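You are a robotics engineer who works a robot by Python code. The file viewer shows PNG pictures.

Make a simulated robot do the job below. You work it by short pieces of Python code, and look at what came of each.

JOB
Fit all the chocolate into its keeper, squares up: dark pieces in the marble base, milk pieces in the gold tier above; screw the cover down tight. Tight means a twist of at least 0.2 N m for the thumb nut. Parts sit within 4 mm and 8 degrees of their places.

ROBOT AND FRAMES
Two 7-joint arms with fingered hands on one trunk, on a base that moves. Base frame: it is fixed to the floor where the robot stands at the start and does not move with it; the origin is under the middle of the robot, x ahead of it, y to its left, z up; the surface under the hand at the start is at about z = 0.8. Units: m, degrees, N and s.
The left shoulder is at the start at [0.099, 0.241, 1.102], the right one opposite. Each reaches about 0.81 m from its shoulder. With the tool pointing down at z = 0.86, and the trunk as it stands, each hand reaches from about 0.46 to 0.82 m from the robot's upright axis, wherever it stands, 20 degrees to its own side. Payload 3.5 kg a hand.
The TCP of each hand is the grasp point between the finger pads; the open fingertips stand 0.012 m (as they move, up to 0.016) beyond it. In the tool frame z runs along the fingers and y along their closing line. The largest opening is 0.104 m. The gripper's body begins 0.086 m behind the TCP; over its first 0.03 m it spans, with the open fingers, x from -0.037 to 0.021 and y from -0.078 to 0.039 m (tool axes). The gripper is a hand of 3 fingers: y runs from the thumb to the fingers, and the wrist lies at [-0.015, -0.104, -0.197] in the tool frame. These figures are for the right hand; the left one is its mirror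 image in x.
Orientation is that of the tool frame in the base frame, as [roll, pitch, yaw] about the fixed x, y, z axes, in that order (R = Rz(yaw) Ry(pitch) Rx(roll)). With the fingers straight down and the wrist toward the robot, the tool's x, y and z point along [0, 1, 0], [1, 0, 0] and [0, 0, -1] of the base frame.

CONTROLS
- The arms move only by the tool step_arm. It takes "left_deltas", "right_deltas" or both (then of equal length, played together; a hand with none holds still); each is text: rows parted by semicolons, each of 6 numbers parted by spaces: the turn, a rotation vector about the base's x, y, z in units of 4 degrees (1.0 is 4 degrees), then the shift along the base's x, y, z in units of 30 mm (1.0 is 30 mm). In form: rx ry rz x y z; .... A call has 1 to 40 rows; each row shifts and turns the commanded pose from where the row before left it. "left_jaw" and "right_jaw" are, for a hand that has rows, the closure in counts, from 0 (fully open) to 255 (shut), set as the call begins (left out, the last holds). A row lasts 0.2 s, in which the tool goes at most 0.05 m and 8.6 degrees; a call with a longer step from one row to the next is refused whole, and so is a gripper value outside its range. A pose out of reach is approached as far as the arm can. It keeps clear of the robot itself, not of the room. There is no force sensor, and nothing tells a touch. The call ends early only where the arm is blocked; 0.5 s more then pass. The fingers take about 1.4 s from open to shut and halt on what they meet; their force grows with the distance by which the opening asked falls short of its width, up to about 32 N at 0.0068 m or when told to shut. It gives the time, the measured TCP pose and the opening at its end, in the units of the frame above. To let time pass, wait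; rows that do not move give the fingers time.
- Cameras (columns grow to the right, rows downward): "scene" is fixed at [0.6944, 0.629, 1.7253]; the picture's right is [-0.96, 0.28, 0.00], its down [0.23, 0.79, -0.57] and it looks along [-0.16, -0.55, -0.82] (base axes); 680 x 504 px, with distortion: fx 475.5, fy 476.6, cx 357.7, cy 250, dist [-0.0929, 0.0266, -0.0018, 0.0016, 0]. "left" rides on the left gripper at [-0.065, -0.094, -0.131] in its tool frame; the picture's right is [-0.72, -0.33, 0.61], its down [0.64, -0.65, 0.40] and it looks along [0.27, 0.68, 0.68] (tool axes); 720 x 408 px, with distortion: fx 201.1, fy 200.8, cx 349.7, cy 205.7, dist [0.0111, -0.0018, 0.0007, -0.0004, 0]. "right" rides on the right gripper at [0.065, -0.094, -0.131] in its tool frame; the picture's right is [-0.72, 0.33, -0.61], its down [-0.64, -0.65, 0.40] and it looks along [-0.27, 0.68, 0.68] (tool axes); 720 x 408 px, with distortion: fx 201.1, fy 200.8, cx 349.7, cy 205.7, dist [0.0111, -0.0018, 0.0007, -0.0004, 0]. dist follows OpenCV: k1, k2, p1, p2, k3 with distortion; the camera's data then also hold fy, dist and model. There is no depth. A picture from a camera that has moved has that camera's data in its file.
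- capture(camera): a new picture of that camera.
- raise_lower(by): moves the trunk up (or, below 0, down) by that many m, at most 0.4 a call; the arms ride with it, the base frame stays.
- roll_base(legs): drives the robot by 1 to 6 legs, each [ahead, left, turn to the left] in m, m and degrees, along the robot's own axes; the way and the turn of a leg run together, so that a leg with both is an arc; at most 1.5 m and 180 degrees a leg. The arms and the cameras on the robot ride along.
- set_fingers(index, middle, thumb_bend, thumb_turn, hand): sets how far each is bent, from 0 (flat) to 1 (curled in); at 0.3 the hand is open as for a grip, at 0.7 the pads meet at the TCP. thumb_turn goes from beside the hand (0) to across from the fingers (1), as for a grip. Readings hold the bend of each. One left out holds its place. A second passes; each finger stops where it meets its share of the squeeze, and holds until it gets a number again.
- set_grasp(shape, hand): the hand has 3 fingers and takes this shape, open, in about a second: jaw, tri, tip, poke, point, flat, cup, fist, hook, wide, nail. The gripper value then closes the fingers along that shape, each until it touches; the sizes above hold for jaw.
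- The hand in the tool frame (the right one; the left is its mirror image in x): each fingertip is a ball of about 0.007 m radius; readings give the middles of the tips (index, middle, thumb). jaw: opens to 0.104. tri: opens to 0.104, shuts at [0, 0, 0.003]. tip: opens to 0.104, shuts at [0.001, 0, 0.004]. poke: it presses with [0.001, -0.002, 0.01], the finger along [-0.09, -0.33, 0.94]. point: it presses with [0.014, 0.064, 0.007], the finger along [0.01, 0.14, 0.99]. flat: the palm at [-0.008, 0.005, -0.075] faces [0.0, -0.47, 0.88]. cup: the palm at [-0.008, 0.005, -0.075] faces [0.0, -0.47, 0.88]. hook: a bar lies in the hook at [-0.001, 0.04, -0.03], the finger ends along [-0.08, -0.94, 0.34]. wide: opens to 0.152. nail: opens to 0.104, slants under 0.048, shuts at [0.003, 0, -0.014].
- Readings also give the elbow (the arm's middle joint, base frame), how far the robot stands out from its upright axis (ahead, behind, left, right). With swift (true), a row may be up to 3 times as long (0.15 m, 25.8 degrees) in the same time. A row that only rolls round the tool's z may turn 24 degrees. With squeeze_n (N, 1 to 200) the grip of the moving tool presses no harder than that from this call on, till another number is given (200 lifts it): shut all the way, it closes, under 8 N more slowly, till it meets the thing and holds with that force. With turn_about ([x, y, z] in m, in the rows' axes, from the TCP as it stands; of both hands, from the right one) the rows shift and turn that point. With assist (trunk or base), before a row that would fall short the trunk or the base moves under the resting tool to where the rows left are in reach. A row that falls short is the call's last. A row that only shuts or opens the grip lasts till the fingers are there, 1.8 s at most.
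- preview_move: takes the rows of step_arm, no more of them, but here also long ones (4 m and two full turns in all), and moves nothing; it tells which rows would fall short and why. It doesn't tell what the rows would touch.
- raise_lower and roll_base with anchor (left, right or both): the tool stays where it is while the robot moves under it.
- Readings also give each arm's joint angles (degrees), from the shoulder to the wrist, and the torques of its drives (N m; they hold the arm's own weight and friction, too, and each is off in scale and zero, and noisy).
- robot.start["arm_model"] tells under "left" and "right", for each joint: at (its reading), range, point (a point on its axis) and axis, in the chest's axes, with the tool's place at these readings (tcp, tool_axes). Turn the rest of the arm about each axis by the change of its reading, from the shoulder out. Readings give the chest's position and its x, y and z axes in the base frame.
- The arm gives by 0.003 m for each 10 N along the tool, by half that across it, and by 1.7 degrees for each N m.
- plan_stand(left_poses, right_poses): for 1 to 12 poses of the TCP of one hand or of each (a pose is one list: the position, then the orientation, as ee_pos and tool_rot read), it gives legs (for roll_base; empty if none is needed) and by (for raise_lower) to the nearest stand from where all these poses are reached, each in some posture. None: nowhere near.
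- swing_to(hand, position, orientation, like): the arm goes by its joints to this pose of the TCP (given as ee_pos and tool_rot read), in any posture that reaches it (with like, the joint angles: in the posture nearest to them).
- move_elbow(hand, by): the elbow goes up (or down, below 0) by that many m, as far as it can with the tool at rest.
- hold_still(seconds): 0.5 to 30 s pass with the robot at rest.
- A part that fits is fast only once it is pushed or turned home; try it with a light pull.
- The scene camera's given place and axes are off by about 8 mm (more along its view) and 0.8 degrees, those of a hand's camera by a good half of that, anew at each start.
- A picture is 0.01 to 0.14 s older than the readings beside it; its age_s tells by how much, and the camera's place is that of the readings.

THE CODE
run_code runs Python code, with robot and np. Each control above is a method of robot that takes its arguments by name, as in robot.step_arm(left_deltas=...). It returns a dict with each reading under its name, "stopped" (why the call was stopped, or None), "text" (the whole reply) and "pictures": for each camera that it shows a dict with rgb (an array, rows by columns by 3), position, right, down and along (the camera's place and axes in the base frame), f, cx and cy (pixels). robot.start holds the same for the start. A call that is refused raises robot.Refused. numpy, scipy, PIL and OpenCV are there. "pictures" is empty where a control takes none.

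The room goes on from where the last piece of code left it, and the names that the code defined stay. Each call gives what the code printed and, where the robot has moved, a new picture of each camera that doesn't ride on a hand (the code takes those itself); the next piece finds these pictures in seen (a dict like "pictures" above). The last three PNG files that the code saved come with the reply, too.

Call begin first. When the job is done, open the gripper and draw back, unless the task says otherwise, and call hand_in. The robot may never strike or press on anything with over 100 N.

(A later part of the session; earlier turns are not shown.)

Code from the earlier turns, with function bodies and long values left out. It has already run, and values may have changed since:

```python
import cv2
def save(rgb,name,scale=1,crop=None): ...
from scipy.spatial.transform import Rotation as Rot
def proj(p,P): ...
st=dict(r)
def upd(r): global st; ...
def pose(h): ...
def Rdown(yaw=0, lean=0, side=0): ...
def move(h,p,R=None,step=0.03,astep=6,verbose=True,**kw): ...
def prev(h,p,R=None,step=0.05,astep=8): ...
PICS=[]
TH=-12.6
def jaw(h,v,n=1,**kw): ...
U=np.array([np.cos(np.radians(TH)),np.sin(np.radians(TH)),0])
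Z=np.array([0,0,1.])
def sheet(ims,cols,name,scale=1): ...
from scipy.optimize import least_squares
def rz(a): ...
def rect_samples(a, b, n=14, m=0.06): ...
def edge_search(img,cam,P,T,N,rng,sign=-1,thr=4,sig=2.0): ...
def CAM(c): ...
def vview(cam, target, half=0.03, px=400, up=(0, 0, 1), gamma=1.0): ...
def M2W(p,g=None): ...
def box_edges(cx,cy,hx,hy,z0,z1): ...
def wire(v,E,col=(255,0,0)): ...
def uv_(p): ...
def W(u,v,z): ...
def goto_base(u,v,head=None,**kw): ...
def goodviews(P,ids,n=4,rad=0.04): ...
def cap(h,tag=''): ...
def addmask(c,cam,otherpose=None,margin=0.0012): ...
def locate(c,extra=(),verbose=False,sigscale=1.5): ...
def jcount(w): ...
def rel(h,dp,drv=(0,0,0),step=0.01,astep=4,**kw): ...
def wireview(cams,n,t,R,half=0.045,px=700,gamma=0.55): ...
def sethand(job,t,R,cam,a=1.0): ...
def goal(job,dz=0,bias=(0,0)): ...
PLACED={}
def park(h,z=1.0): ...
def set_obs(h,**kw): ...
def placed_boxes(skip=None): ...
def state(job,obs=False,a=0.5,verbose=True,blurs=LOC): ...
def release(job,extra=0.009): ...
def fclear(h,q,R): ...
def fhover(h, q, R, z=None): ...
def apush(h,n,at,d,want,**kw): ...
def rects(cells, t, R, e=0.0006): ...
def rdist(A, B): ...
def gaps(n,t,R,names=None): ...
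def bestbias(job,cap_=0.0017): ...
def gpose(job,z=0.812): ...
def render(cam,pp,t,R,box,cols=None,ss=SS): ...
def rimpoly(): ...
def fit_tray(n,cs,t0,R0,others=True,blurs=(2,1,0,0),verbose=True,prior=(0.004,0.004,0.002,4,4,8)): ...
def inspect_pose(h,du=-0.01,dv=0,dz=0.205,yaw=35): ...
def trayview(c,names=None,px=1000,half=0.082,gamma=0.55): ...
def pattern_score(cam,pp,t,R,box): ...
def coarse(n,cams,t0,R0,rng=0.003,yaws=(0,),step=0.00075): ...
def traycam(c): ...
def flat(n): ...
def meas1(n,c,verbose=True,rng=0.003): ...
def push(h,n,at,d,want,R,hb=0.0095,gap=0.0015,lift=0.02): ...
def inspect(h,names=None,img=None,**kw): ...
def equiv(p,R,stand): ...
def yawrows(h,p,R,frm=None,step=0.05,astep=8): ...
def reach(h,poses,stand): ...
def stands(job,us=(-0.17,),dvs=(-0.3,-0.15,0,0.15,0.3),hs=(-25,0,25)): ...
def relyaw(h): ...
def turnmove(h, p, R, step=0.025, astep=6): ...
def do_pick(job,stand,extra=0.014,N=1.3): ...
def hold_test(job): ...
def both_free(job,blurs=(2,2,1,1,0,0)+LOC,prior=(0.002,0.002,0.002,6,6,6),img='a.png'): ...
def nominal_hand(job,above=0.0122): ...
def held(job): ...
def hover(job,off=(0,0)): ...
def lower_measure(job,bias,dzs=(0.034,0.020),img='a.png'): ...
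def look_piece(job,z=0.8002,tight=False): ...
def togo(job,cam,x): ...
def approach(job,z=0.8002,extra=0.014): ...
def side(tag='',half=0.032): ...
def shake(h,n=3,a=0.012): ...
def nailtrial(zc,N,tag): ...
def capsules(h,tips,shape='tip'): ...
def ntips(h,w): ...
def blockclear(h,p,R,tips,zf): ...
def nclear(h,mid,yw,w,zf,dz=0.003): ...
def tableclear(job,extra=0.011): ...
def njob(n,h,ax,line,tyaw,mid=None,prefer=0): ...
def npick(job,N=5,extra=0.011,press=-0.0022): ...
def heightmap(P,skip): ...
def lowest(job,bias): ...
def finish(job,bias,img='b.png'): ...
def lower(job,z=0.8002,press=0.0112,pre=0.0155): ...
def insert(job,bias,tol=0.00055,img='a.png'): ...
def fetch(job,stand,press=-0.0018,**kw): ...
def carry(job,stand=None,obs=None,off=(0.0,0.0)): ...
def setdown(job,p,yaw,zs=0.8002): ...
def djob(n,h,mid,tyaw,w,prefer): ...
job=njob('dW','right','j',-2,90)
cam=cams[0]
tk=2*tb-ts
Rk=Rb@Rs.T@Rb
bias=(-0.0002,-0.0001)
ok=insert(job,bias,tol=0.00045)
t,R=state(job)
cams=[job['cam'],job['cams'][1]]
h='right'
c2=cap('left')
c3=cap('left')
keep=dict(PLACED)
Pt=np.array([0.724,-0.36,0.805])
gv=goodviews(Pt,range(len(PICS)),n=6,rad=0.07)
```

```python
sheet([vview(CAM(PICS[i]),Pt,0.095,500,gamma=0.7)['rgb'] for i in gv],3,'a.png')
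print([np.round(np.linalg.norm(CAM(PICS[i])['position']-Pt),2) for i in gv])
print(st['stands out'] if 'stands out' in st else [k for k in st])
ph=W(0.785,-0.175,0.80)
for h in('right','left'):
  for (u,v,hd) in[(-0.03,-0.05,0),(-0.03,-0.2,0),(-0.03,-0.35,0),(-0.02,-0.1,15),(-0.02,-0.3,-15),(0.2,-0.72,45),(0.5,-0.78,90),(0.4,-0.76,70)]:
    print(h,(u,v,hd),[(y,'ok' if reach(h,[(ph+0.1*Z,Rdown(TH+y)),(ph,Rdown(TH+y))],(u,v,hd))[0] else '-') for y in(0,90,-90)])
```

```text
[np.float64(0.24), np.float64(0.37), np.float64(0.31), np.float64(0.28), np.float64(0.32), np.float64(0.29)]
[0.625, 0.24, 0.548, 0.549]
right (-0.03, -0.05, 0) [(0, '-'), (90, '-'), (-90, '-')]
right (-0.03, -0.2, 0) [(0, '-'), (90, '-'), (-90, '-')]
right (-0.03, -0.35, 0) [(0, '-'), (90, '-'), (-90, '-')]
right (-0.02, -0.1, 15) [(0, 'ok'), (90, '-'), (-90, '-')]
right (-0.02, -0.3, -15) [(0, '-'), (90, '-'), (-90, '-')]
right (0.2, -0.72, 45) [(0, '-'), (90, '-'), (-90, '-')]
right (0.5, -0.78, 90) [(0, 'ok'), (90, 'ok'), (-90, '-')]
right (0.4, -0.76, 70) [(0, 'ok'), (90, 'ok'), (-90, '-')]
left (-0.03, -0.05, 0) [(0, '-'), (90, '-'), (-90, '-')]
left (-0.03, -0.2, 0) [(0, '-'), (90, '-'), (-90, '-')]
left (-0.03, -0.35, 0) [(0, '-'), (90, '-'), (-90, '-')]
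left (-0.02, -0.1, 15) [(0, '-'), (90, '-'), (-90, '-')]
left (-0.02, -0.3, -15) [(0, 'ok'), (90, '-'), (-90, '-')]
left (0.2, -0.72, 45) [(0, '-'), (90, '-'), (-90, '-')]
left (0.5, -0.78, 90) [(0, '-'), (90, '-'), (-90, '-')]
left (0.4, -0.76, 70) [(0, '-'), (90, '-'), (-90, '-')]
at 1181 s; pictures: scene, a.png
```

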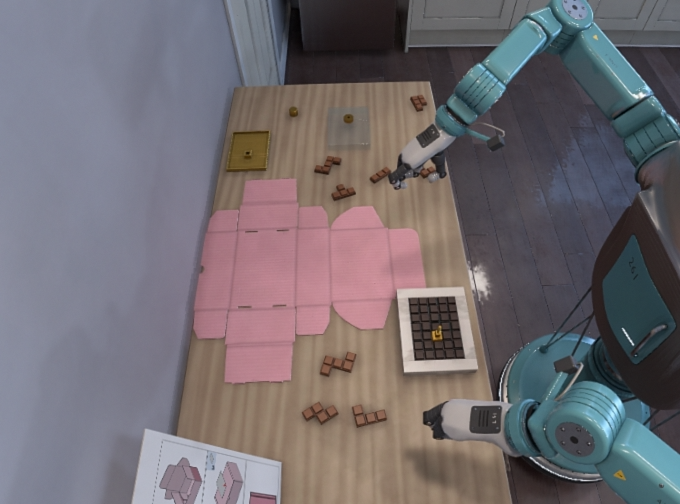

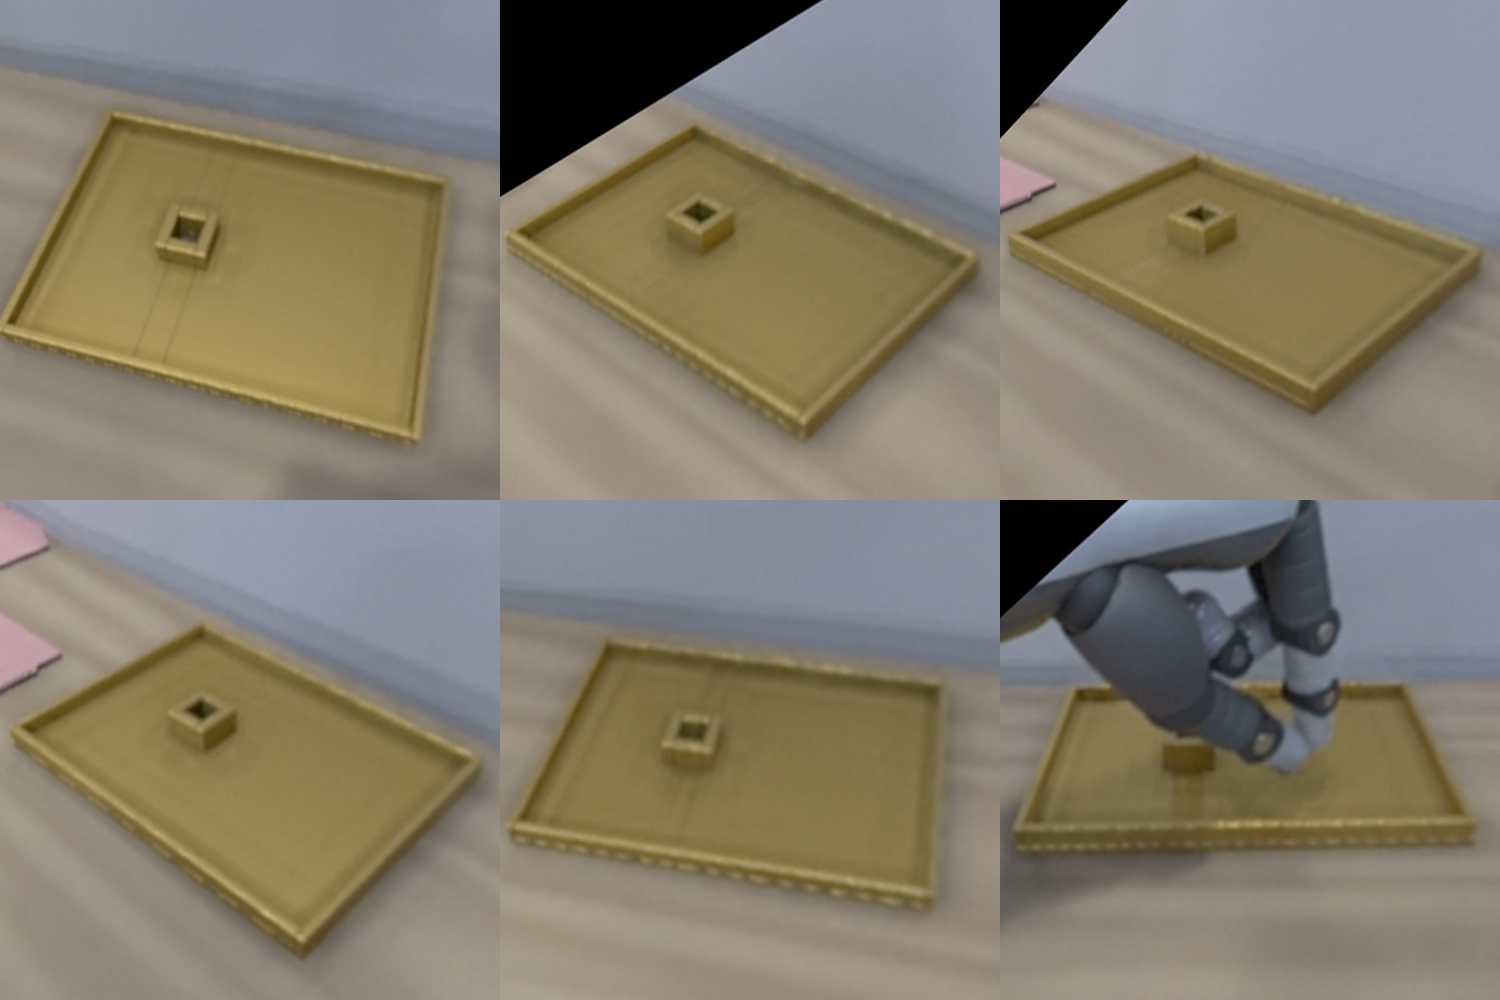

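```python
goto_base(-0.12,0.0); goto_base(-0.03,-0.12,TH+12)
h='right'; upd(robot.set_grasp(shape='nail',hand=h)); jaw(h,jcount(0.032))
TP=[]
for (u,v,z,yaw,lean,side) in [(0.74,-0.30,0.90,0,10,0),(0.76,-0.24,0.93,20,5,0),(0.76,-0.14,0.88,-15,20,0),(0.75,-0.27,0.86,45,20,0),(0.74,-0.26,0.84,10,30,0),(0.76,-0.20,0.87,35,15,0)]:
    p=W(u,v,z); R=Rdown(TH+yaw,lean,side); t=prev(h,p,R)
    if 'every row' not in t: print('skip',u,v,yaw,t[:120]); continue
    move(h,p,R,verbose=False); TP.append(cap(h,'tier'))
sheet([vview(CAM(c),Pt,0.095,500,gamma=0.7)['rgb'] for c in TP],3,'a.png')
print([(c['id'],np.round(uv_(c['position']),3),round(c['position'][2],3)) for c in TP])
```

```text
base [-0.1162  0.0009] -12.5
base [-0.0192 -0.1093] -0.1
right at [ 0.689  -0.3981  0.9274] err mm [-0.3  1.9 -2.6] deg [0.03 0.51 0.4 ]
right at [ 0.7109 -0.3043  0.8853] err mm [-0.3 -1.9  5.3] deg [-0.14 -0.49 -0.1 ]
right at [ 0.6735 -0.4245  0.8578] err mm [ 0.5  2.6 -2.2] deg [0.08 0.05 0.1 ]
right at [ 0.6674 -0.4169  0.8418] err mm [ 1.9 -1.7  1.8] deg [-0.1 -0.1 -0.2]
right at [ 0.6958 -0.3591  0.8675] err mm [-2.3  1.9 -2.5] deg [0.07 0.35 0.  ]
[(571, array([ 0.627, -0.234]), np.float64(1.012)), (572, array([ 0.639, -0.213]), np.float64(1.052)), (573, array([ 0.648, -0.045]), np.float64(0.975)), (574, array([ 0.611, -0.317]), np.float64(0.949)), (575, array([ 0.585, -0.222]), np.float64(0.909)), (576, array([ 0.619, -0.216]), np.float64(0.972))]
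at 1202 s; pictures: scene, a.png
```

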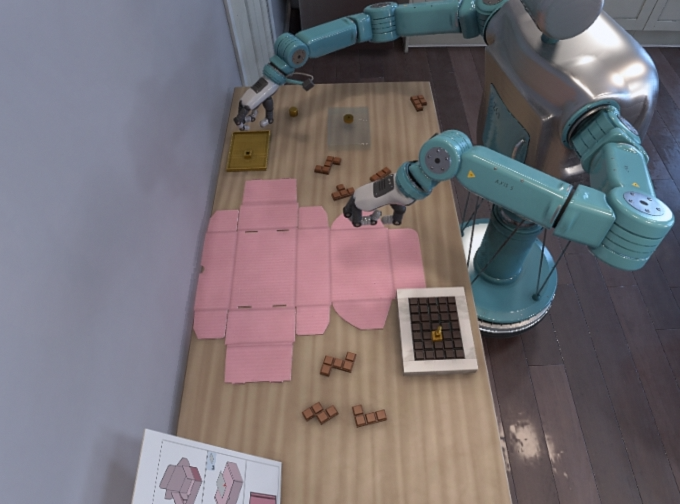

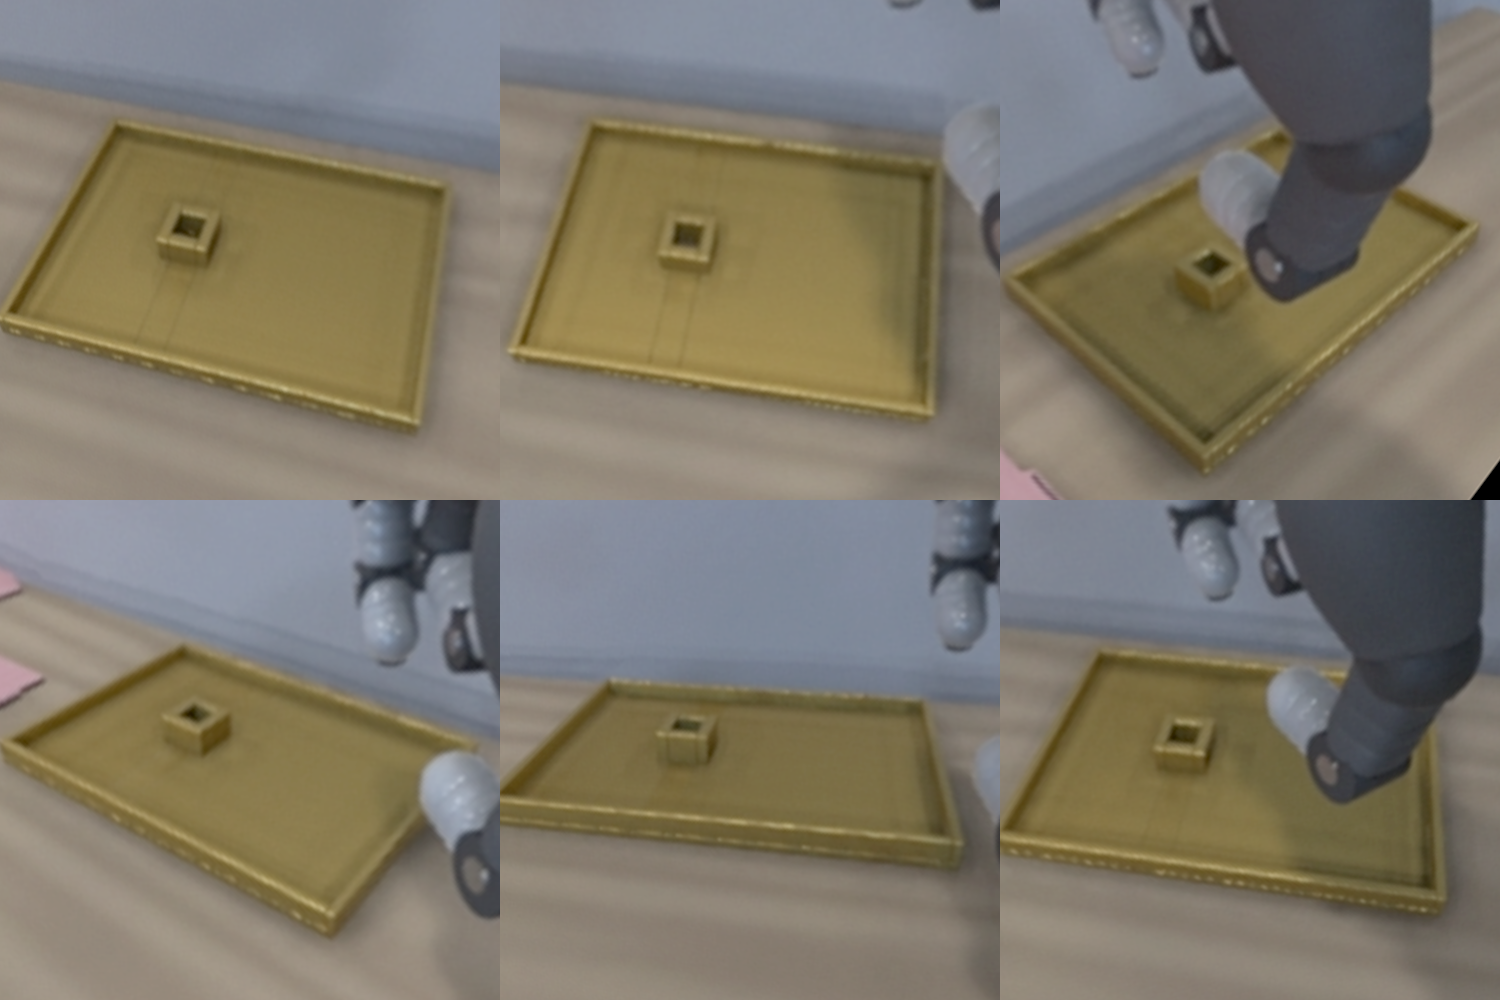

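```python
VV=[vview(CAM(c),Pt,0.095,500,gamma=0.7) for c in TP]
# x: cx,cy,yaw,ox,oy,zr,hub y,hub half,zh,zf
def tpts(x):
    cx,cy,yw,ox,oy,zr,hy,hh,zh,zf=x
    L=dict(FL=(ox,oy,zr),FR=(ox,-oy,zr),NR=(-ox,-oy,zr),NL=(-ox,oy,zr),NRb=(-ox,-oy,0),NLb=(-ox,oy,0),
      hFL=(hh,hy+hh,zh),hFR=(hh,hy-hh,zh),hNR=(-hh,hy-hh,zh),hNL=(-hh,hy+hh,zh),hNRb=(-hh,hy-hh,zf),hNLb=(-hh,hy+hh,zf))
    return {k:np.array([cx,cy,0.8002])+rz(yw)@v for k,v in L.items()}
obs=[(0,'FL',116,122),(0,'FR',449,184),(0,'NR',420,424),(0,'NL',1,318),(0,'hFL',171,203),(0,'hFR',222,213),(0,'hNR',208,248),(0,'hNL',157,236),(0,'hNRb',208,266),
(1,'FL',93,119),(1,'FR',445,160),(1,'NR',435,413),(1,'NL',9,350),(1,'hFL',166,212),(1,'hFR',218,218),(1,'hNR',213,258),(1,'hNL',158,251),
(2,'NL',206,458),(2,'NLb',206,474),(2,'FL',4,275),(2,'NR',479,224),
(3,'FL',183,145),(3,'NL',2,244),(3,'NR',334,417),(3,'NRb',333,437),(3,'hFL',196,201),(3,'hFR',230,216),(3,'hNR',203,233),(3,'hNL',164,216),(3,'hNRb',203,255),
(4,'FL',109,180),(4,'FR',427,200),(4,'NR',464,343),(4,'NRb',461,368),(5,'FL',100,148),(5,'NR',448,398),(5,'NRb',445,414)]
def f(x):
    P=tpts(x[:10]); sh=x[10:].reshape(-1,2)
    return np.r_[np.concatenate([proj(VV[i],P[k])+sh[i]-[a,b] for i,k,a,b in obs])/1.5,sh.ravel()/2.0]
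so=least_squares(f,np.r_[0.724,-0.36,TH,0.0535,0.0735,0.008,0.02,0.009,0.0135,0.002,np.zeros(12)],x_scale=np.r_[1e-3,1e-3,1,[1e-3]*7,np.ones(12)])
xt=so.x[:10]; print(np.round(xt*[1,1,1,1e3,1e3,1e3,1e3,1e3,1e3,1e3],4),np.round(so.x[10:],1),np.sqrt((so.fun[:-12]**2).mean())*1.5,uv_(xt[:2]))
def tier_edges(ox=0.0535,oy=0.0735,zr=0.0085,hh=0.009,zh=0.0135,zf=0.0025,wall=0.003,hole=0.005):
    E=[box_edges(0,0,ox,oy,0,zr),box_edges(0,0,ox-wall,oy-wall,zr,zr),box_edges(0,0.02,hh,hh,zf,zh),box_edges(0,0.02,hole,hole,zh,zh)]
    return np.vstack(E)
ims=[]
for c in (TP[1],TP[3],TP[4]):
    t=np.r_[xt[:2],0.8002]; R=rz(xt[2]); E=tier_edges(xt[3],xt[4],xt[5],xt[7],xt[8],xt[9])@R.T+t
    for q in([0,0.02,0.008],[-0.05,-0.07,0.004]):
        v=vview(CAM(c),t+R@q,0.02,500,gamma=0.8); ims.append(wire(v,E,(255,0,0))['rgb'])
sheet([ims[i] for i in(0,2,4,1,3,5)],3,'a.png')
```

```text
[  0.7224  -0.3569 -13.9539  52.8937  72.6714   8.3581  20.2218   9.29    13.9057   4.1461] [ 0.5 -1.2  1.  -0.4  1.9  0.4 -1.   1.7  0.2 -2.1  0.   2.6] 1.583782445831504 [ 0.7829 -0.1907]
at 1202 s; pictures: a.png
```

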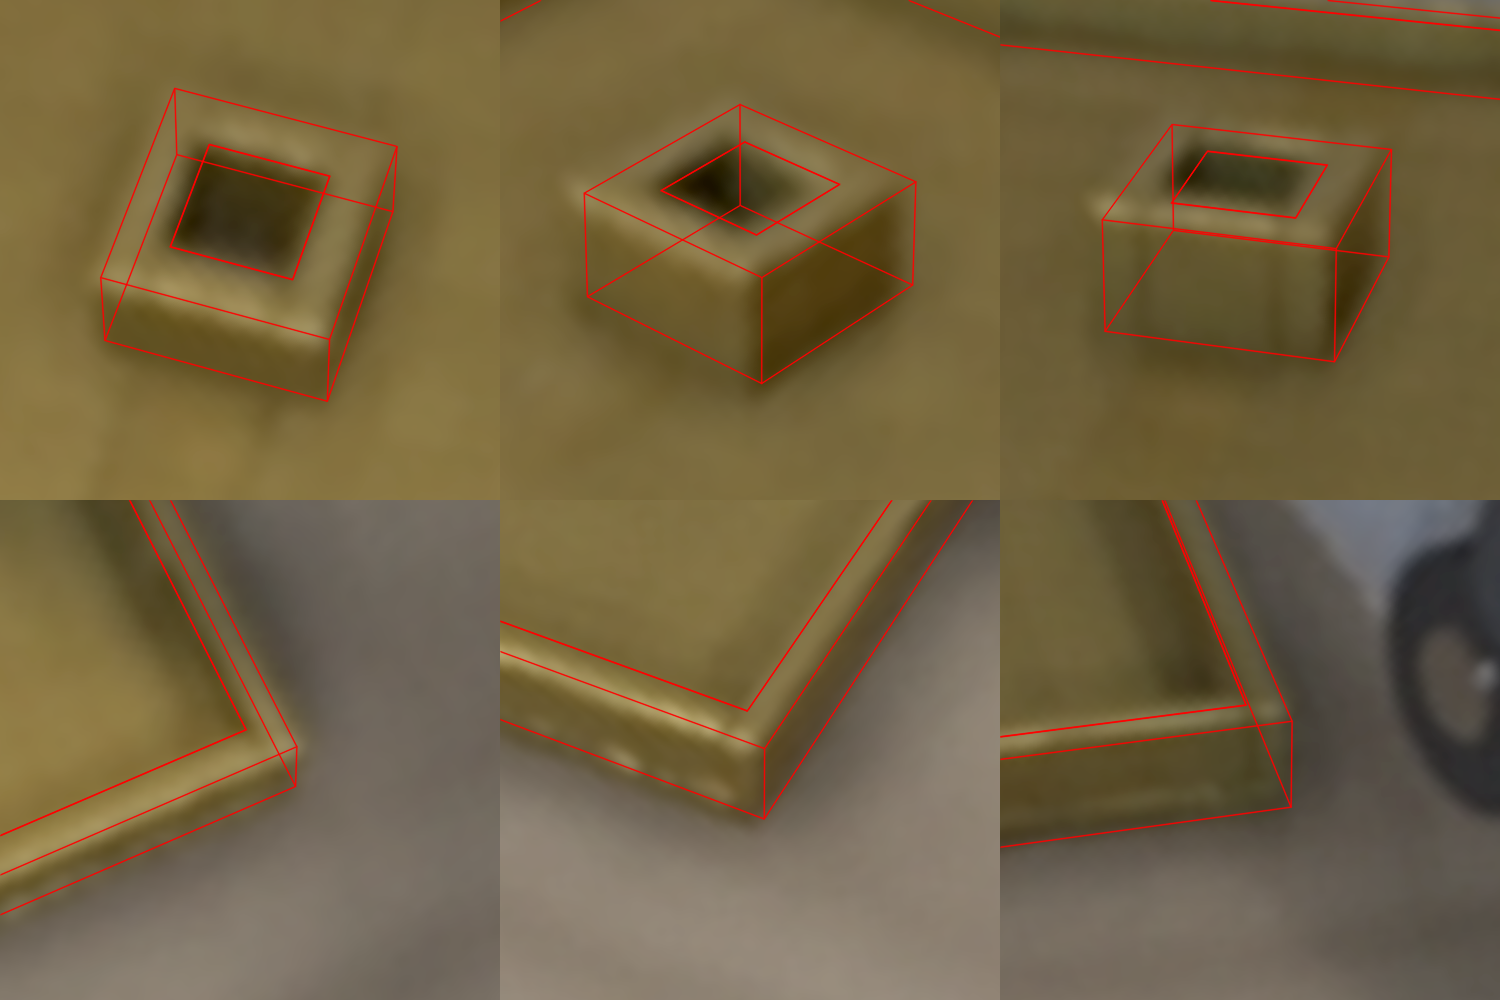

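```python
XT=np.array([xt[0],xt[1],xt[2]])
def hubpos(x=None):
    x=XT if x is None else x
    return np.r_[x[:2],0.8002]+rz(x[2])@[0,0.02,0]
def Rtilt(yaw,a): return Rot.from_rotvec(rz(yaw)@[0,-np.radians(a),0]).as_matrix()@Rdown(yaw+90)
rel('right',[0,0,0.04]); move('right',W(0.62,-0.25,0.93),Rdown(TH+45),verbose=False)
for du in(0,-0.05,-0.09):
  ph=hubpos()+du*U
  for (u,v,hd) in[(-0.02,-0.1,15),(-0.02,-0.25,25),(-0.02,-0.35,35),(-0.02,-0.2,35)]:
    print(du,(u,v,hd),[(a,'ok' if reach('right',[(ph+0.06*Z,Rtilt(XT[2],a)),(ph,Rtilt(XT[2],a))],(u,v,hd))[0] else '-') for a in(0,10,20,30,40)])
```

```text
0 (-0.02, -0.1, 15) [(0, '-'), (10, '-'), (20, '-'), (30, 'ok'), (40, 'ok')]
0 (-0.02, -0.25, 25) [(0, '-'), (10, '-'), (20, 'ok'), (30, 'ok'), (40, 'ok')]
0 (-0.02, -0.35, 35) [(0, '-'), (10, '-'), (20, 'ok'), (30, 'ok'), (40, 'ok')]
0 (-0.02, -0.2, 35) [(0, '-'), (10, 'ok'), (20, 'ok'), (30, 'ok'), (40, 'ok')]
-0.05 (-0.02, -0.1, 15) [(0, '-'), (10, 'ok'), (20, 'ok'), (30, 'ok'), (40, 'ok')]
-0.05 (-0.02, -0.25, 25) [(0, '-'), (10, 'ok'), (20, 'ok'), (30, 'ok'), (40, 'ok')]
-0.05 (-0.02, -0.35, 35) [(0, '-'), (10, 'ok'), (20, 'ok'), (30, 'ok'), (40, 'ok')]
-0.05 (-0.02, -0.2, 35) [(0, 'ok'), (10, 'ok'), (20, 'ok'), (30, 'ok'), (40, 'ok')]
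-0.09 (-0.02, -0.1, 15) [(0, 'ok'), (10, 'ok'), (20, 'ok'), (30, 'ok'), (40, 'ok')]
-0.09 (-0.02, -0.25, 25) [(0, 'ok'), (10, 'ok'), (20, 'ok'), (30, 'ok'), (40, 'ok')]
-0.09 (-0.02, -0.35, 35) [(0, 'ok'), (10, 'ok'), (20, 'ok'), (30, 'ok'), (40, 'ok')]
-0.09 (-0.02, -0.2, 35) [(0, 'ok'), (10, 'ok'), (20, 'ok'), (30, 'ok'), (40, 'ok')]
at 1205 s; pictures: scene
```

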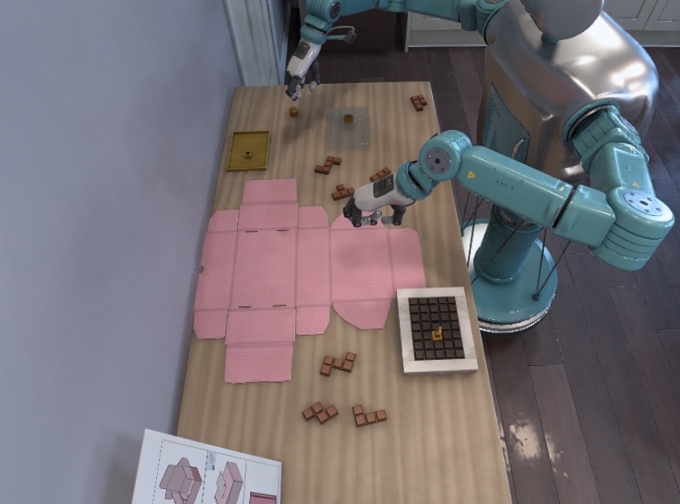

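```python
TD=dict(ox=0.0530,oy=0.0730,zr=0.0085)
def ychan(c):
    a=np.asarray(c['rgb'],float); s=a.sum(2)+30
    return 400*((a[...,0]+a[...,1])/2-a[...,2])/s
def sil_pts(cam,t,R,d,n=26):
    P,T,N=rect_samples(d['ox'],d['oy'],n,0.04); cp=R.T@(cam['position']-t)
    facing=((cp-P)*N).sum(1)>0; P[:,2]=np.where(facing,0.0003,d['zr']-0.0003)
    return P,T,N
def fit_tier(cams,t0,R0,prior=(0.02,0.02,0.0002,0.05,0.05,20),rngs=(6,3,1.5,1.25),d=TD,occ=(),verbose=True,piv=(0,0.02,0.01)):
    x=np.zeros(6); sc=np.array([1e-3]*3+[1]*3); piv=np.array(piv)
    def pz(x):
        R=Rot.from_rotvec(R0@x[3:],degrees=True).as_matrix()@R0; return t0+R0@piv+R0@x[:3]-R@piv,R
    imgs=[ychan(c) for c in cams]; ms=[cv2.dilate((c['mask']|(occmask_(c,occ)>0)).astype(np.uint8),np.ones((5,5),np.uint8))>0 for c in cams]
    for rng in rngs:
        t,R=pz(x); D=[]
        for cam,img,m in zip(cams,imgs,ms):
            P,T,N=sil_pts(cam,t,R,d); uv=np.round(proj(cam,P@R.T+t)).astype(int); ins=(uv[:,0]>4)&(uv[:,0]<715)&(uv[:,1]>4)&(uv[:,1]<403); ins[ins]=~m[uv[ins,1],uv[ins,0]]
            P,T,N=P[ins],T[ins],N[ins]
            if len(P)<3: continue
            q,n,ok,b=edge_search(img,cam,P@R.T+t,T@R.T,N@R.T,rng,thr=6); D.append((cam,P[ok],q[ok],n[ok]))
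        s=max(0.3,rng/4)
        def res(x):
            t,R=pz(x); return np.concatenate([((proj(cam,P@R.T+t)-q)*n).sum(1) for cam,P,q,n in D])
        def f(y):
            e=res(y*sc)/s; return np.r_[0.5*np.sign(e)*np.sqrt(np.log1p(e*e)),y*sc/np.array(prior)]
        so=least_squares(f,x/sc,max_nfev=20); x=so.x*sc
    e=res(x); sd=np.sqrt(np.diag(np.linalg.inv(so.jac.T@so.jac)))
    if verbose: print('  tier fit n',[len(q[1]) for q in D],'med %.2f mean %.2f'%(np.median(abs(e)),np.median(e)),'change',np.round(x/sc,2),'sd',np.round(sd,2))
    return pz(x)
def occmask_(cam,hulls):
    m=np.zeros((408,720),np.uint8)
    for P in hulls:
        uv=proj(cam,P); uv=uv[np.abs(uv).max(1)<3000]
        if len(uv)>2: cv2.fillConvexPoly(m,cv2.convexHull(np.round(uv).astype(np.int32)),1)
    return m
for c in TP:
    t,R=fit_tier([addmask(c,CAM(c))],np.r_[XT[:2],0.8002],rz(XT[2]))
y=np.clip(ychan(TP[1])*2,0,255).astype(np.uint8); save(np.dstack([y]*3),'a.png',2)
```

```text
tier fit n [104] med 0.38 mean 0.38 change [-0.37 -1.28 -0.29 -0.    0.01 -0.26] sd [0.17 0.17 0.19 0.05 0.05 0.16]
  tier fit n [81] med 0.18 mean 0.14 change [ 0.7  -1.58 -0.12 -0.   -0.    0.1 ] sd [0.19 0.16 0.19 0.05 0.05 0.18]
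  tier fit n [74] med 0.22 mean 0.17 change [-1.41  0.32 -0.08  0.    0.   -0.18] sd [0.18 0.17 0.2  0.05 0.05 0.17]
  tier fit n [89] med 0.29 mean 0.22 change [-1.42  0.15 -0.19 -0.02  0.01 -0.23] sd [0.24 0.25 0.19 0.05 0.05 0.23]
  tier fit n [97] med 0.10 mean -0.03 change [ 0.18 -0.35  0.    0.01 -0.02 -0.01] sd [0.26 0.18 0.15 0.05 0.05 0.2 ]
  tier fit n [82] med 0.59 mean 0.59 change [-2.36  0.11 -0.21 -0.01  0.   -0.25] sd [0.19 0.22 0.19 0.05 0.05 0.17]
at 1205 s; pictures: a.png
```

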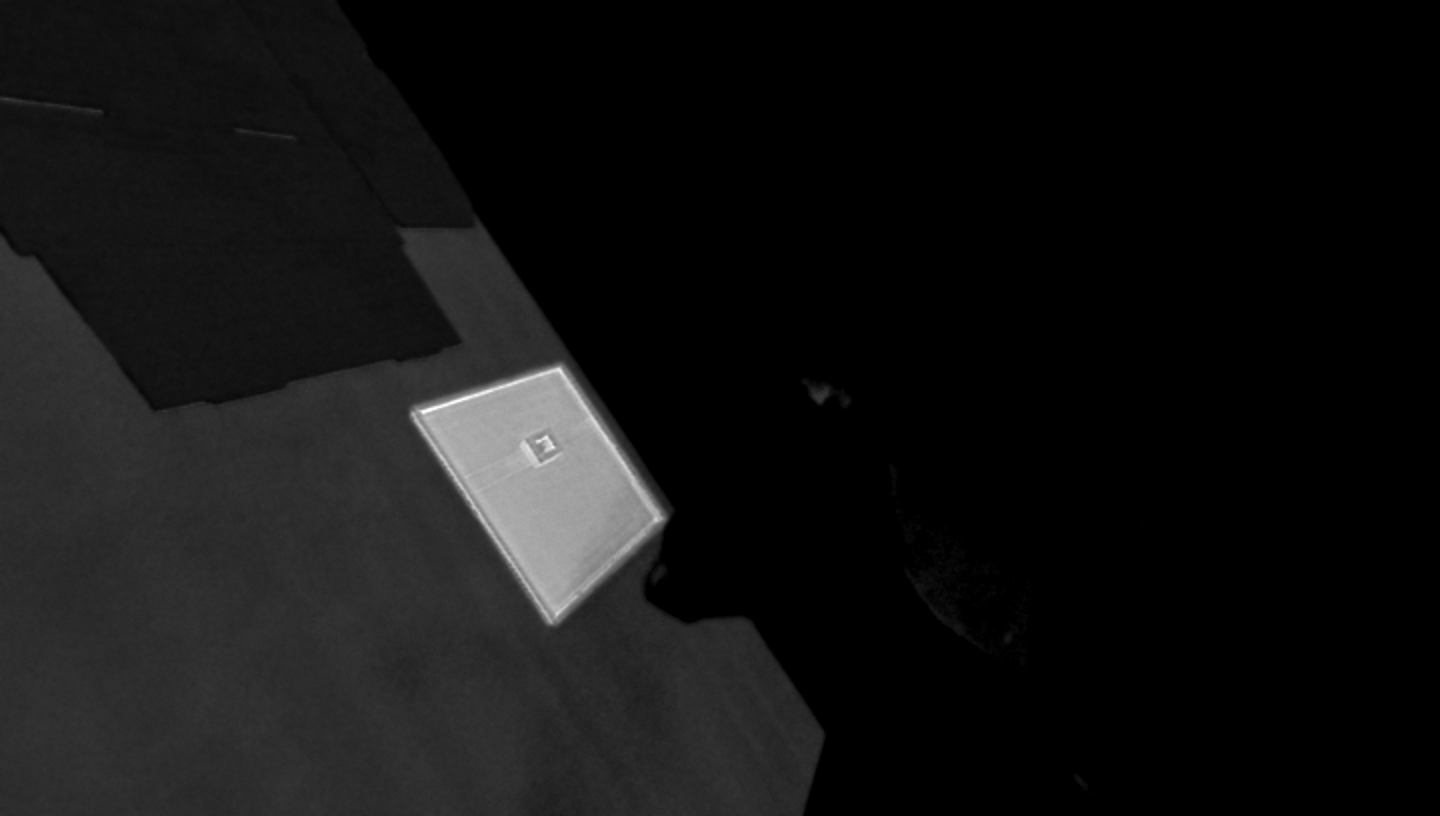

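```python
TD.update(ox=0.0528,oy=0.0728)
goto_base(-0.02,-0.2,TH+35)
def tier_seen(h,verbose=True,zp=0.002):
    global XT
    c=cap(h,'tier'); cam=addmask(c,CAM(c))
    t,R=fit_tier([cam],np.r_[XT[:2],0.8002],rz(XT[2]),prior=(0.02,0.02,zp,0.1,0.1,20),rngs=(10,6,3,1.5,1.25),verbose=verbose)
    XT=np.r_[t[:2],np.degrees(np.arctan2(R[1,0],R[0,0]))]
    return c,cam,t
def hubgoal(t,a,hz,xs=0.0):
    # hz: height of the tip balls' middles above the tier's underside
    R=Rtilt(XT[2],a); return t+rz(XT[2])@[-xs,0.02,hz]-R@[0.0027,0,-0.014],R
def hubstep(h,a,hz,xs=0.0,gain=1,step=0.008):
    c,cam,t=tier_seen(h,False); p,R=hubgoal(t,a,hz,xs); dp=p-cam['tcp']; dr=Rot.from_matrix(R@cam['R'].T).as_rotvec(degrees=True)
    print('  to go',np.round(rz(XT[2]).T@dp*1e3,1),np.round(dr,1),'z %.4f'%t[2])
    if gain: o=rel(h,dp*gain,dr*gain,step=step)
    return dp,c,cam,t
h='right'; A=16
p,R=hubgoal(np.r_[XT[:2],0.8002],A,0.06)
print(prev(h,p,R)[:200])
turnmove(h,p-0.03*U+0.01*Z,R); c,cam,t=tier_seen(h); print(XT)
hubstep(h,A,0.05); hubstep(h,A,0.033)
c,cam,t=tier_seen(h); print(XT,st['right_elbow'] if 'right_elbow' in st else '',st['right_width'])
v=vview(cam,t+rz(XT[2])@[0,0.02,0.01],0.08,800,gamma=0.8); save(wire(v,tier_edges(0.0528,0.0728,0.0085,0.0092,0.014,0.0025,0.0025)@rz(XT[2]).T+t)['rgb'],'a.png')
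```

```text
base [ 0.0013 -0.1993] 21.8
every row is in reach
right fingertips at the last pose, as now bent (base frame): [[0.734, -0.315, 0.86], [0.729, -0.342, 0.895], [0.723, -0.361, 0.861]]
  tier fit n [89] med 0.09 mean 0.03 change [ 2.9   2.86 -5.28 -0.03  0.01  0.06] sd [0.21 0.09 0.25 0.09 0.09 0.14]
[  0.7259  -0.3549 -13.8935]
  to go [ 32.8   5.4 -26.3] [ 0.1 -0.  -0.1] z 0.7949
  to go [ -1.   -2.2 -13.4] [0.1 0.1 0.2] z 0.7969
  tier fit n [75] med 0.12 mean -0.01 change [ 0.85  0.09 -3.85 -0.04 -0.04 -0.12] sd [0.15 0.07 0.23 0.09 0.09 0.1 ]
[  0.7244  -0.3541 -13.9006] [0.4027, -0.505, 1.0183] 0.0327
at 1212 s; pictures: scene, a.png
```

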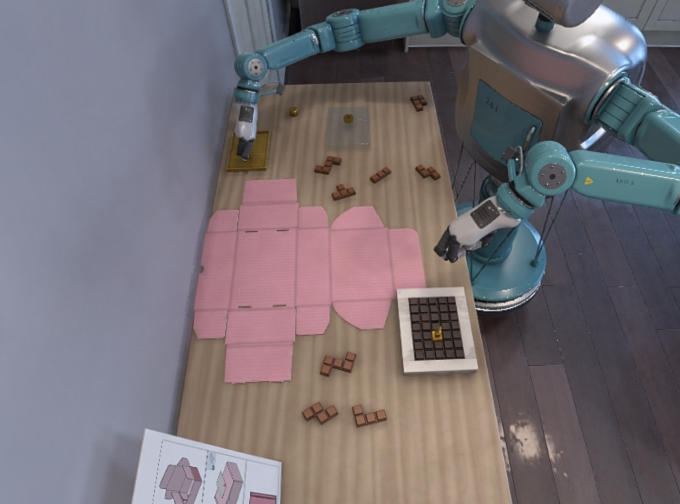

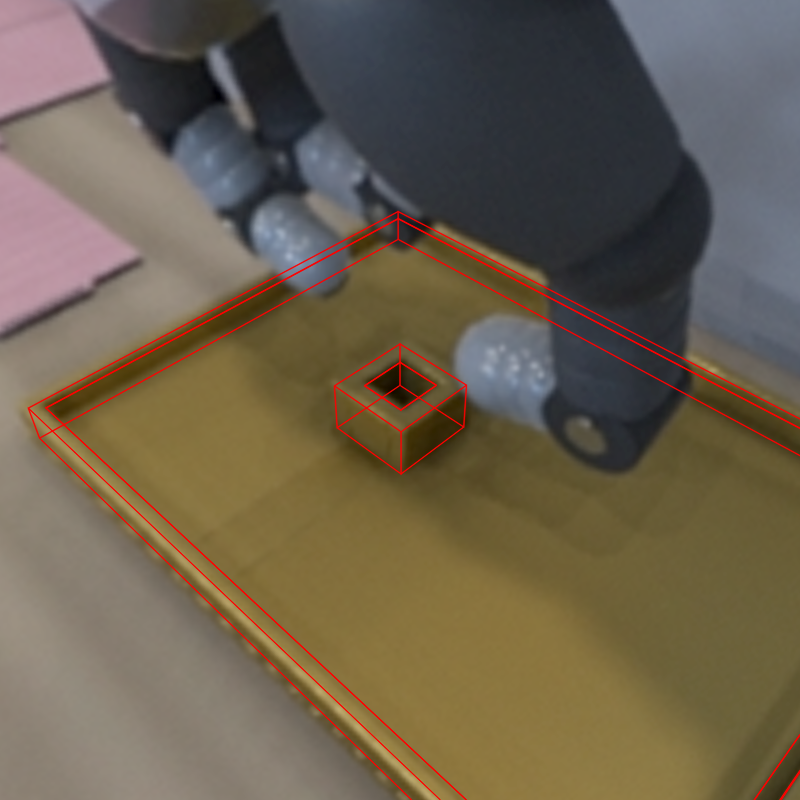

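```python
t2,R2=fit_tier([cam],np.r_[XT[:2],0.8002],rz(XT[2]),prior=(0.02,0.02,0.00005,0.1,0.1,20),rngs=(3,1.5,1.25)); print(t2)
E=tier_edges(0.0528,0.0728,0.0085,0.0092,0.014,0.0025,0.0025)
v=vview(cam,t+rz(XT[2])@[0,0.0,0.0],0.11,800,gamma=0.8); raw=v['rgb'].copy(); wire(v,E@R2.T+t2)
cy=dict(cam); cy['rgb']=np.dstack([np.clip(ychan(cam)*2,0,255).astype(np.uint8)]*3); v2=vview(cy,t+rz(XT[2])@[0,0.0,0.0],0.11,800)
sheet([v['rgb'],v2['rgb']],2,'a.png')
```

```text
tier fit n [70] med 0.16 mean -0.02 change [-1.26 -0.04  0.   -0.05 -0.05  0.01] sd [0.12 0.06 0.05 0.1  0.1  0.11]
[ 0.7232 -0.3538  0.8002]
at 1212 s; pictures: a.png
```

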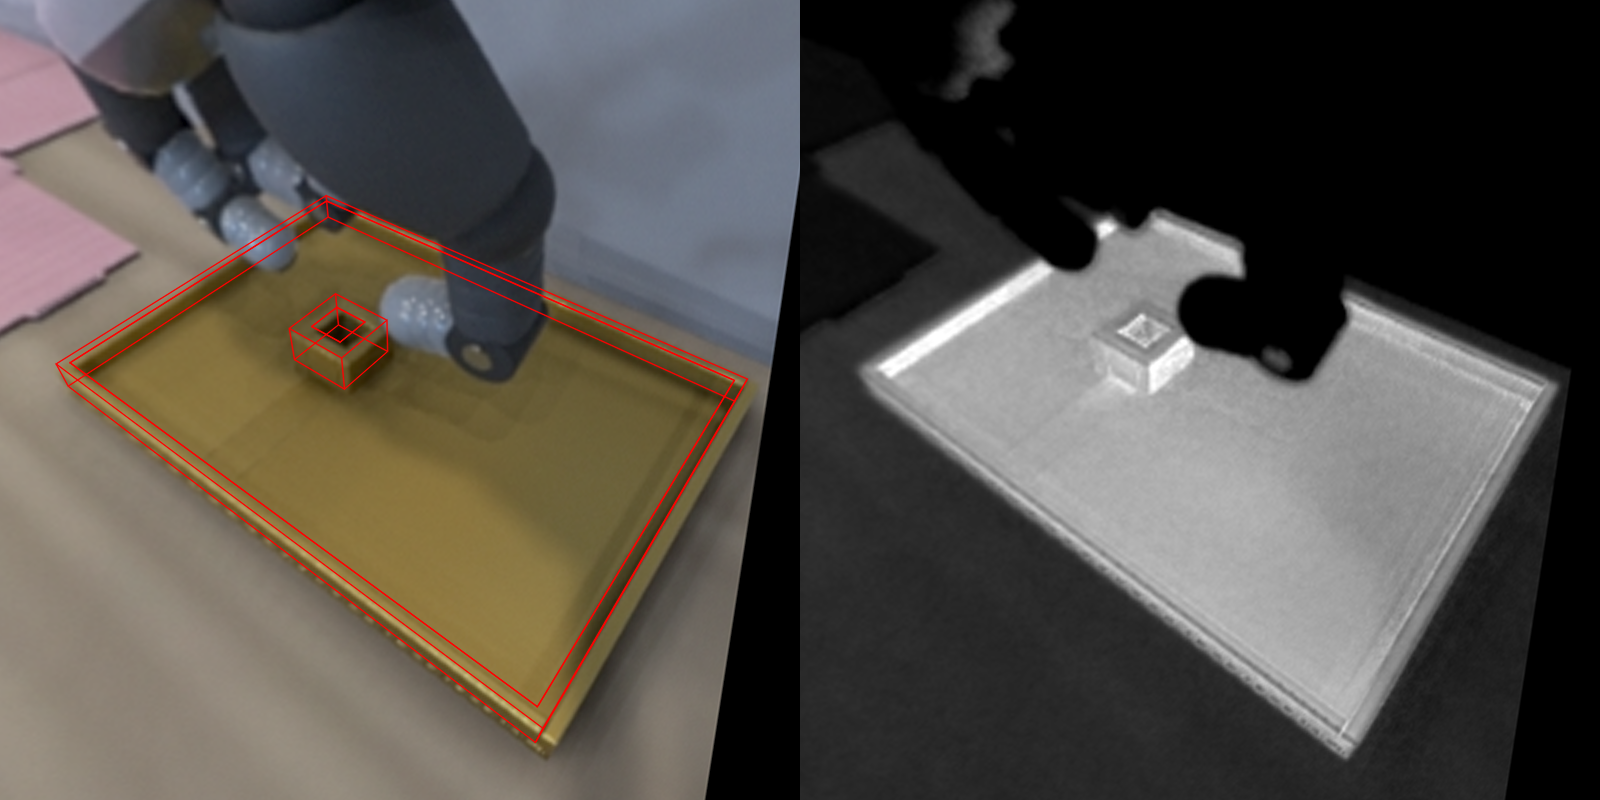

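```python
def ychan(c):
    a=np.asarray(c['rgb'],float); s=a.sum(2)+30
    return np.clip(400*((a[...,0]+a[...,1])/2-a[...,2])/s,5,64)
for cc in TP: fit_tier([addmask(cc,CAM(cc))],np.r_[xt[:2],0.8002],rz(xt[2]),prior=(0.02,0.02,0.003,0.1,0.1,20))
t2,R2=fit_tier([cam],np.r_[XT[:2],0.8002],rz(XT[2]),prior=(0.02,0.02,0.003,0.1,0.1,20),rngs=(10,6,3,1.5,1.25)); print(t2)
v=vview(cam,t+rz(XT[2])@[0,0.0,0.0],0.11,800,gamma=0.8); wire(v,E@R2.T+t2)
v2=vview(cam,t2+R2@[0,0.02,0.01],0.03,800,gamma=0.8); wire(v2,E@R2.T+t2)
sheet([v['rgb'],v2['rgb']],2,'a.png')
```

```text
tier fit n [104] med 0.18 mean -0.09 change [-2.3  -0.38  3.65 -0.01 -0.04 -0.2 ] sd [0.2  0.16 0.32 0.1  0.1  0.14]
  tier fit n [99] med 0.26 mean -0.08 change [-2.58 -0.41  5.59 -0.01 -0.03 -0.26] sd [0.27 0.17 0.46 0.1  0.1  0.19]
  tier fit n [73] med 0.13 mean -0.01 change [-2.72  1.79  2.56  0.01 -0.03 -0.22] sd [0.32 0.28 0.53 0.1  0.1  0.17]
  tier fit n [90] med 0.10 mean -0.04 change [-3.37 -0.65  1.94 -0.02 -0.03 -0.08] sd [0.35 0.34 0.4  0.1  0.1  0.21]
  tier fit n [104] med 0.19 mean -0.08 change [-0.99  1.71  0.58 -0.01 -0.05 -0.  ] sd [0.34 0.17 0.2  0.09 0.09 0.21]
  tier fit n [82] med 0.13 mean -0.03 change [-4.04  0.7   2.02  0.   -0.01 -0.24] sd [0.23 0.16 0.31 0.1  0.1  0.17]
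  tier fit n [75] med 0.14 mean -0.03 change [-3.34 -3.86  1.89 -0.06 -0.04 -0.08] sd [0.14 0.05 0.22 0.09 0.09 0.09]
[ 0.7202 -0.357   0.8021]
at 1212 s; pictures: a.png
```

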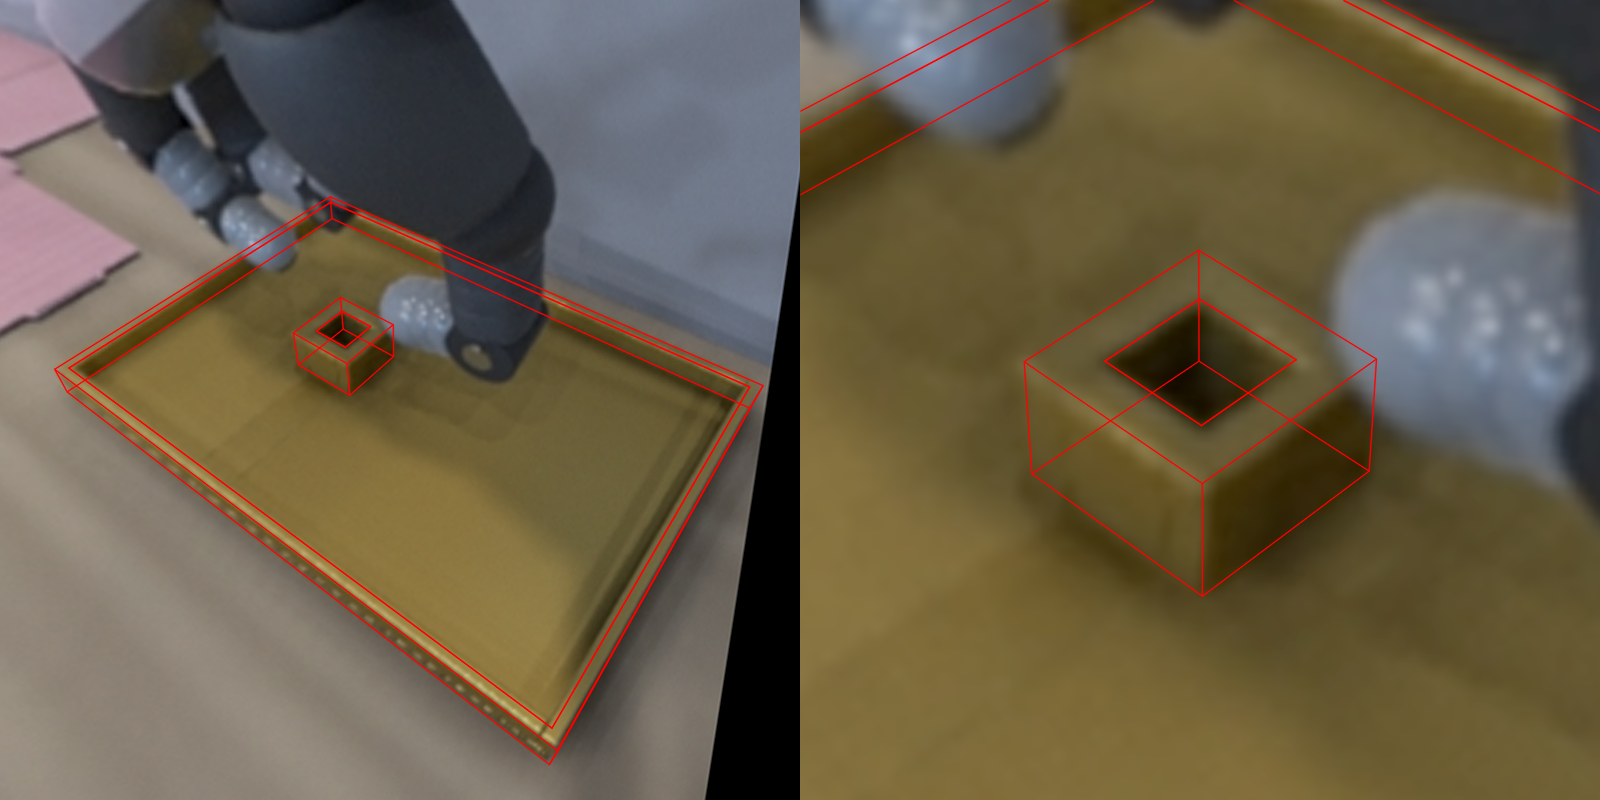

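```python
def tier_obs(cam,t,R,d,rng=1.5):
    img=ychan(cam); m=cv2.dilate(cam['mask'].astype(np.uint8),np.ones((5,5),np.uint8))>0
    P,T,N=sil_pts(cam,t,R,d); uv=np.round(proj(cam,P@R.T+t)).astype(int); ins=(uv[:,0]>4)&(uv[:,0]<715)&(uv[:,1]>4)&(uv[:,1]<403); ins[ins]=~m[uv[ins,1],uv[ins,0]]
    P,T,N=P[ins],T[ins],N[ins]; q,n,ok,b=edge_search(img,cam,P@R.T+t,T@R.T,N@R.T,rng,thr=6)
    return cam,P[ok],N[ok],q[ok],n[ok],t,R
DD=[]
for cc in TP+[c]+[PICS[i] for i in(62,61,64,63,60)]:
    cm=addmask(cc,CAM(cc)); tt,RR=fit_tier([cm],np.r_[xt[:2],0.8002],rz(xt[2]),prior=(0.02,0.02,0.003,0.1,0.1,20),rngs=(8,6,3,1.5,1.25),verbose=False); DD.append(tier_obs(cm,tt,RR,TD))
def f(y):
    dx,dy,dzr,pb=y[:4]; out=[]; pr=[]
    for k,(cm,P,N,q,n,t,R) in enumerate(DD):
        a=y[4+6*k:10+6*k]; P2=P+N*np.array([dx,dy,0])*1e-3; P2[P[:,2]>0.004,2]+=dzr*1e-3
        R2=Rot.from_rotvec(a[3:],degrees=True).as_matrix()@R; t2=np.r_[t[:2],0.8002]+a[:3]*1e-3
        e=(((proj(cm,P2@R2.T+t2)-q)*n).sum(1)+pb)/0.3; out.append(0.5*np.sign(e)*np.sqrt(np.log1p(e*e))); pr+=[a[2]/0.8,a[3]/0.15,a[4]/0.15]
    return np.r_[np.concatenate(out),pr,dzr/0.5]
so=least_squares(f,np.zeros(4+6*len(DD)),max_nfev=30); print(np.round(so.x[:4],2),np.round(np.sqrt(np.diag(np.linalg.inv(so.jac.T@so.jac)))[:4],2),np.round(so.x[6::6],1))
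```

```text
[ 1.71  0.96  0.16 -0.1 ] [0.34 0.29 0.37 0.22] [ 0.9  0.8 -0.3  0.5 -0.8 -0.  -0.1  0.5 -0.5 -0.  -0.5 -0.8]
at 1212 s; pictures: none, as the robot has not moved
```

```python
TD.update(ox=0.0537,oy=0.0736)
TE=tier_edges(0.0535,0.0735,0.0085,0.0093,0.014,0.0025,0.003)
def tier_seen(h,verbose=True,zp=0.0004):
    global XT
    c=cap(h,'tier'); cam=addmask(c,CAM(c))
    t,R=fit_tier([cam],np.r_[XT[:2],0.8002],rz(XT[2]),prior=(0.02,0.02,zp,0.1,0.1,20),rngs=(10,6,3,1.5,1.25),verbose=verbose)
    XT=np.r_[t[:2],np.degrees(np.arctan2(R[1,0],R[0,0]))]
    return c,cam,t
hubstep(h,A,0.024); hubstep(h,A,0.016,step=0.004); 
for it in range(4):
    dp,c,cam,t=hubstep(h,A,0.0128,gain=0)
    if abs(dp).max()<0.0009: break
    hubstep(h,A,0.0128,gain=0.8,step=0.002)
c,cam,t=tier_seen(h); print(st['right_width'],pose(h)[0],cam['tcp']+np.array(st['right_fingertips'])@cam['R'].T)
v=vview(cam,t+rz(XT[2])@[0,0.02,0.01],0.04,800,gamma=0.8); save(wire(v,TE@rz(XT[2]).T+t)['rgb'],'a.png')
```

```text
to go [-1.1 -3.2 -5.3] [ 0.1  0.1 -0.1] z 0.8004
  to go [-0.6  1.7 -7.9] [-0.5 -0.3  0.1] z 0.8007
  to go [-0.7 -2.5 -3.3] [ 0.2  0.2 -0.1] z 0.8010
  to go [-0.7 -2.5 -3.3] [ 0.2  0.2 -0.1] z 0.8010
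  to go [-0.   1.  -1.3] [0.2 0.1 0. ] z 0.8004
  to go [-0.   1.  -1.3] [0.2 0.1 0.1] z 0.8004
  to go [-0.2  1.   0.1] [0.1 0.1 0. ] z 0.8003
  to go [-0.1  1.   0.1] [0.1 0.1 0. ] z 0.8003
  to go [-0.1 -1.4  0.6] [-0.  -0.4 -0.1] z 0.8002
  to go [-0.1 -1.4  0.7] [-0.  -0.4 -0.1] z 0.8003
  tier fit n [72] med 0.12 mean -0.05 change [ 1.58  1.73  0.36 -0.02 -0.03  0.11] sd [0.14 0.06 0.22 0.1  0.1  0.09]
0.0327 [ 0.7328 -0.3394  0.8015] [[ 0.7335 -0.3149  0.8139]
 [ 0.7281 -0.3417  0.8496]
 [ 0.7223 -0.361   0.8155]]
at 1215 s; pictures: scene, a.png
```

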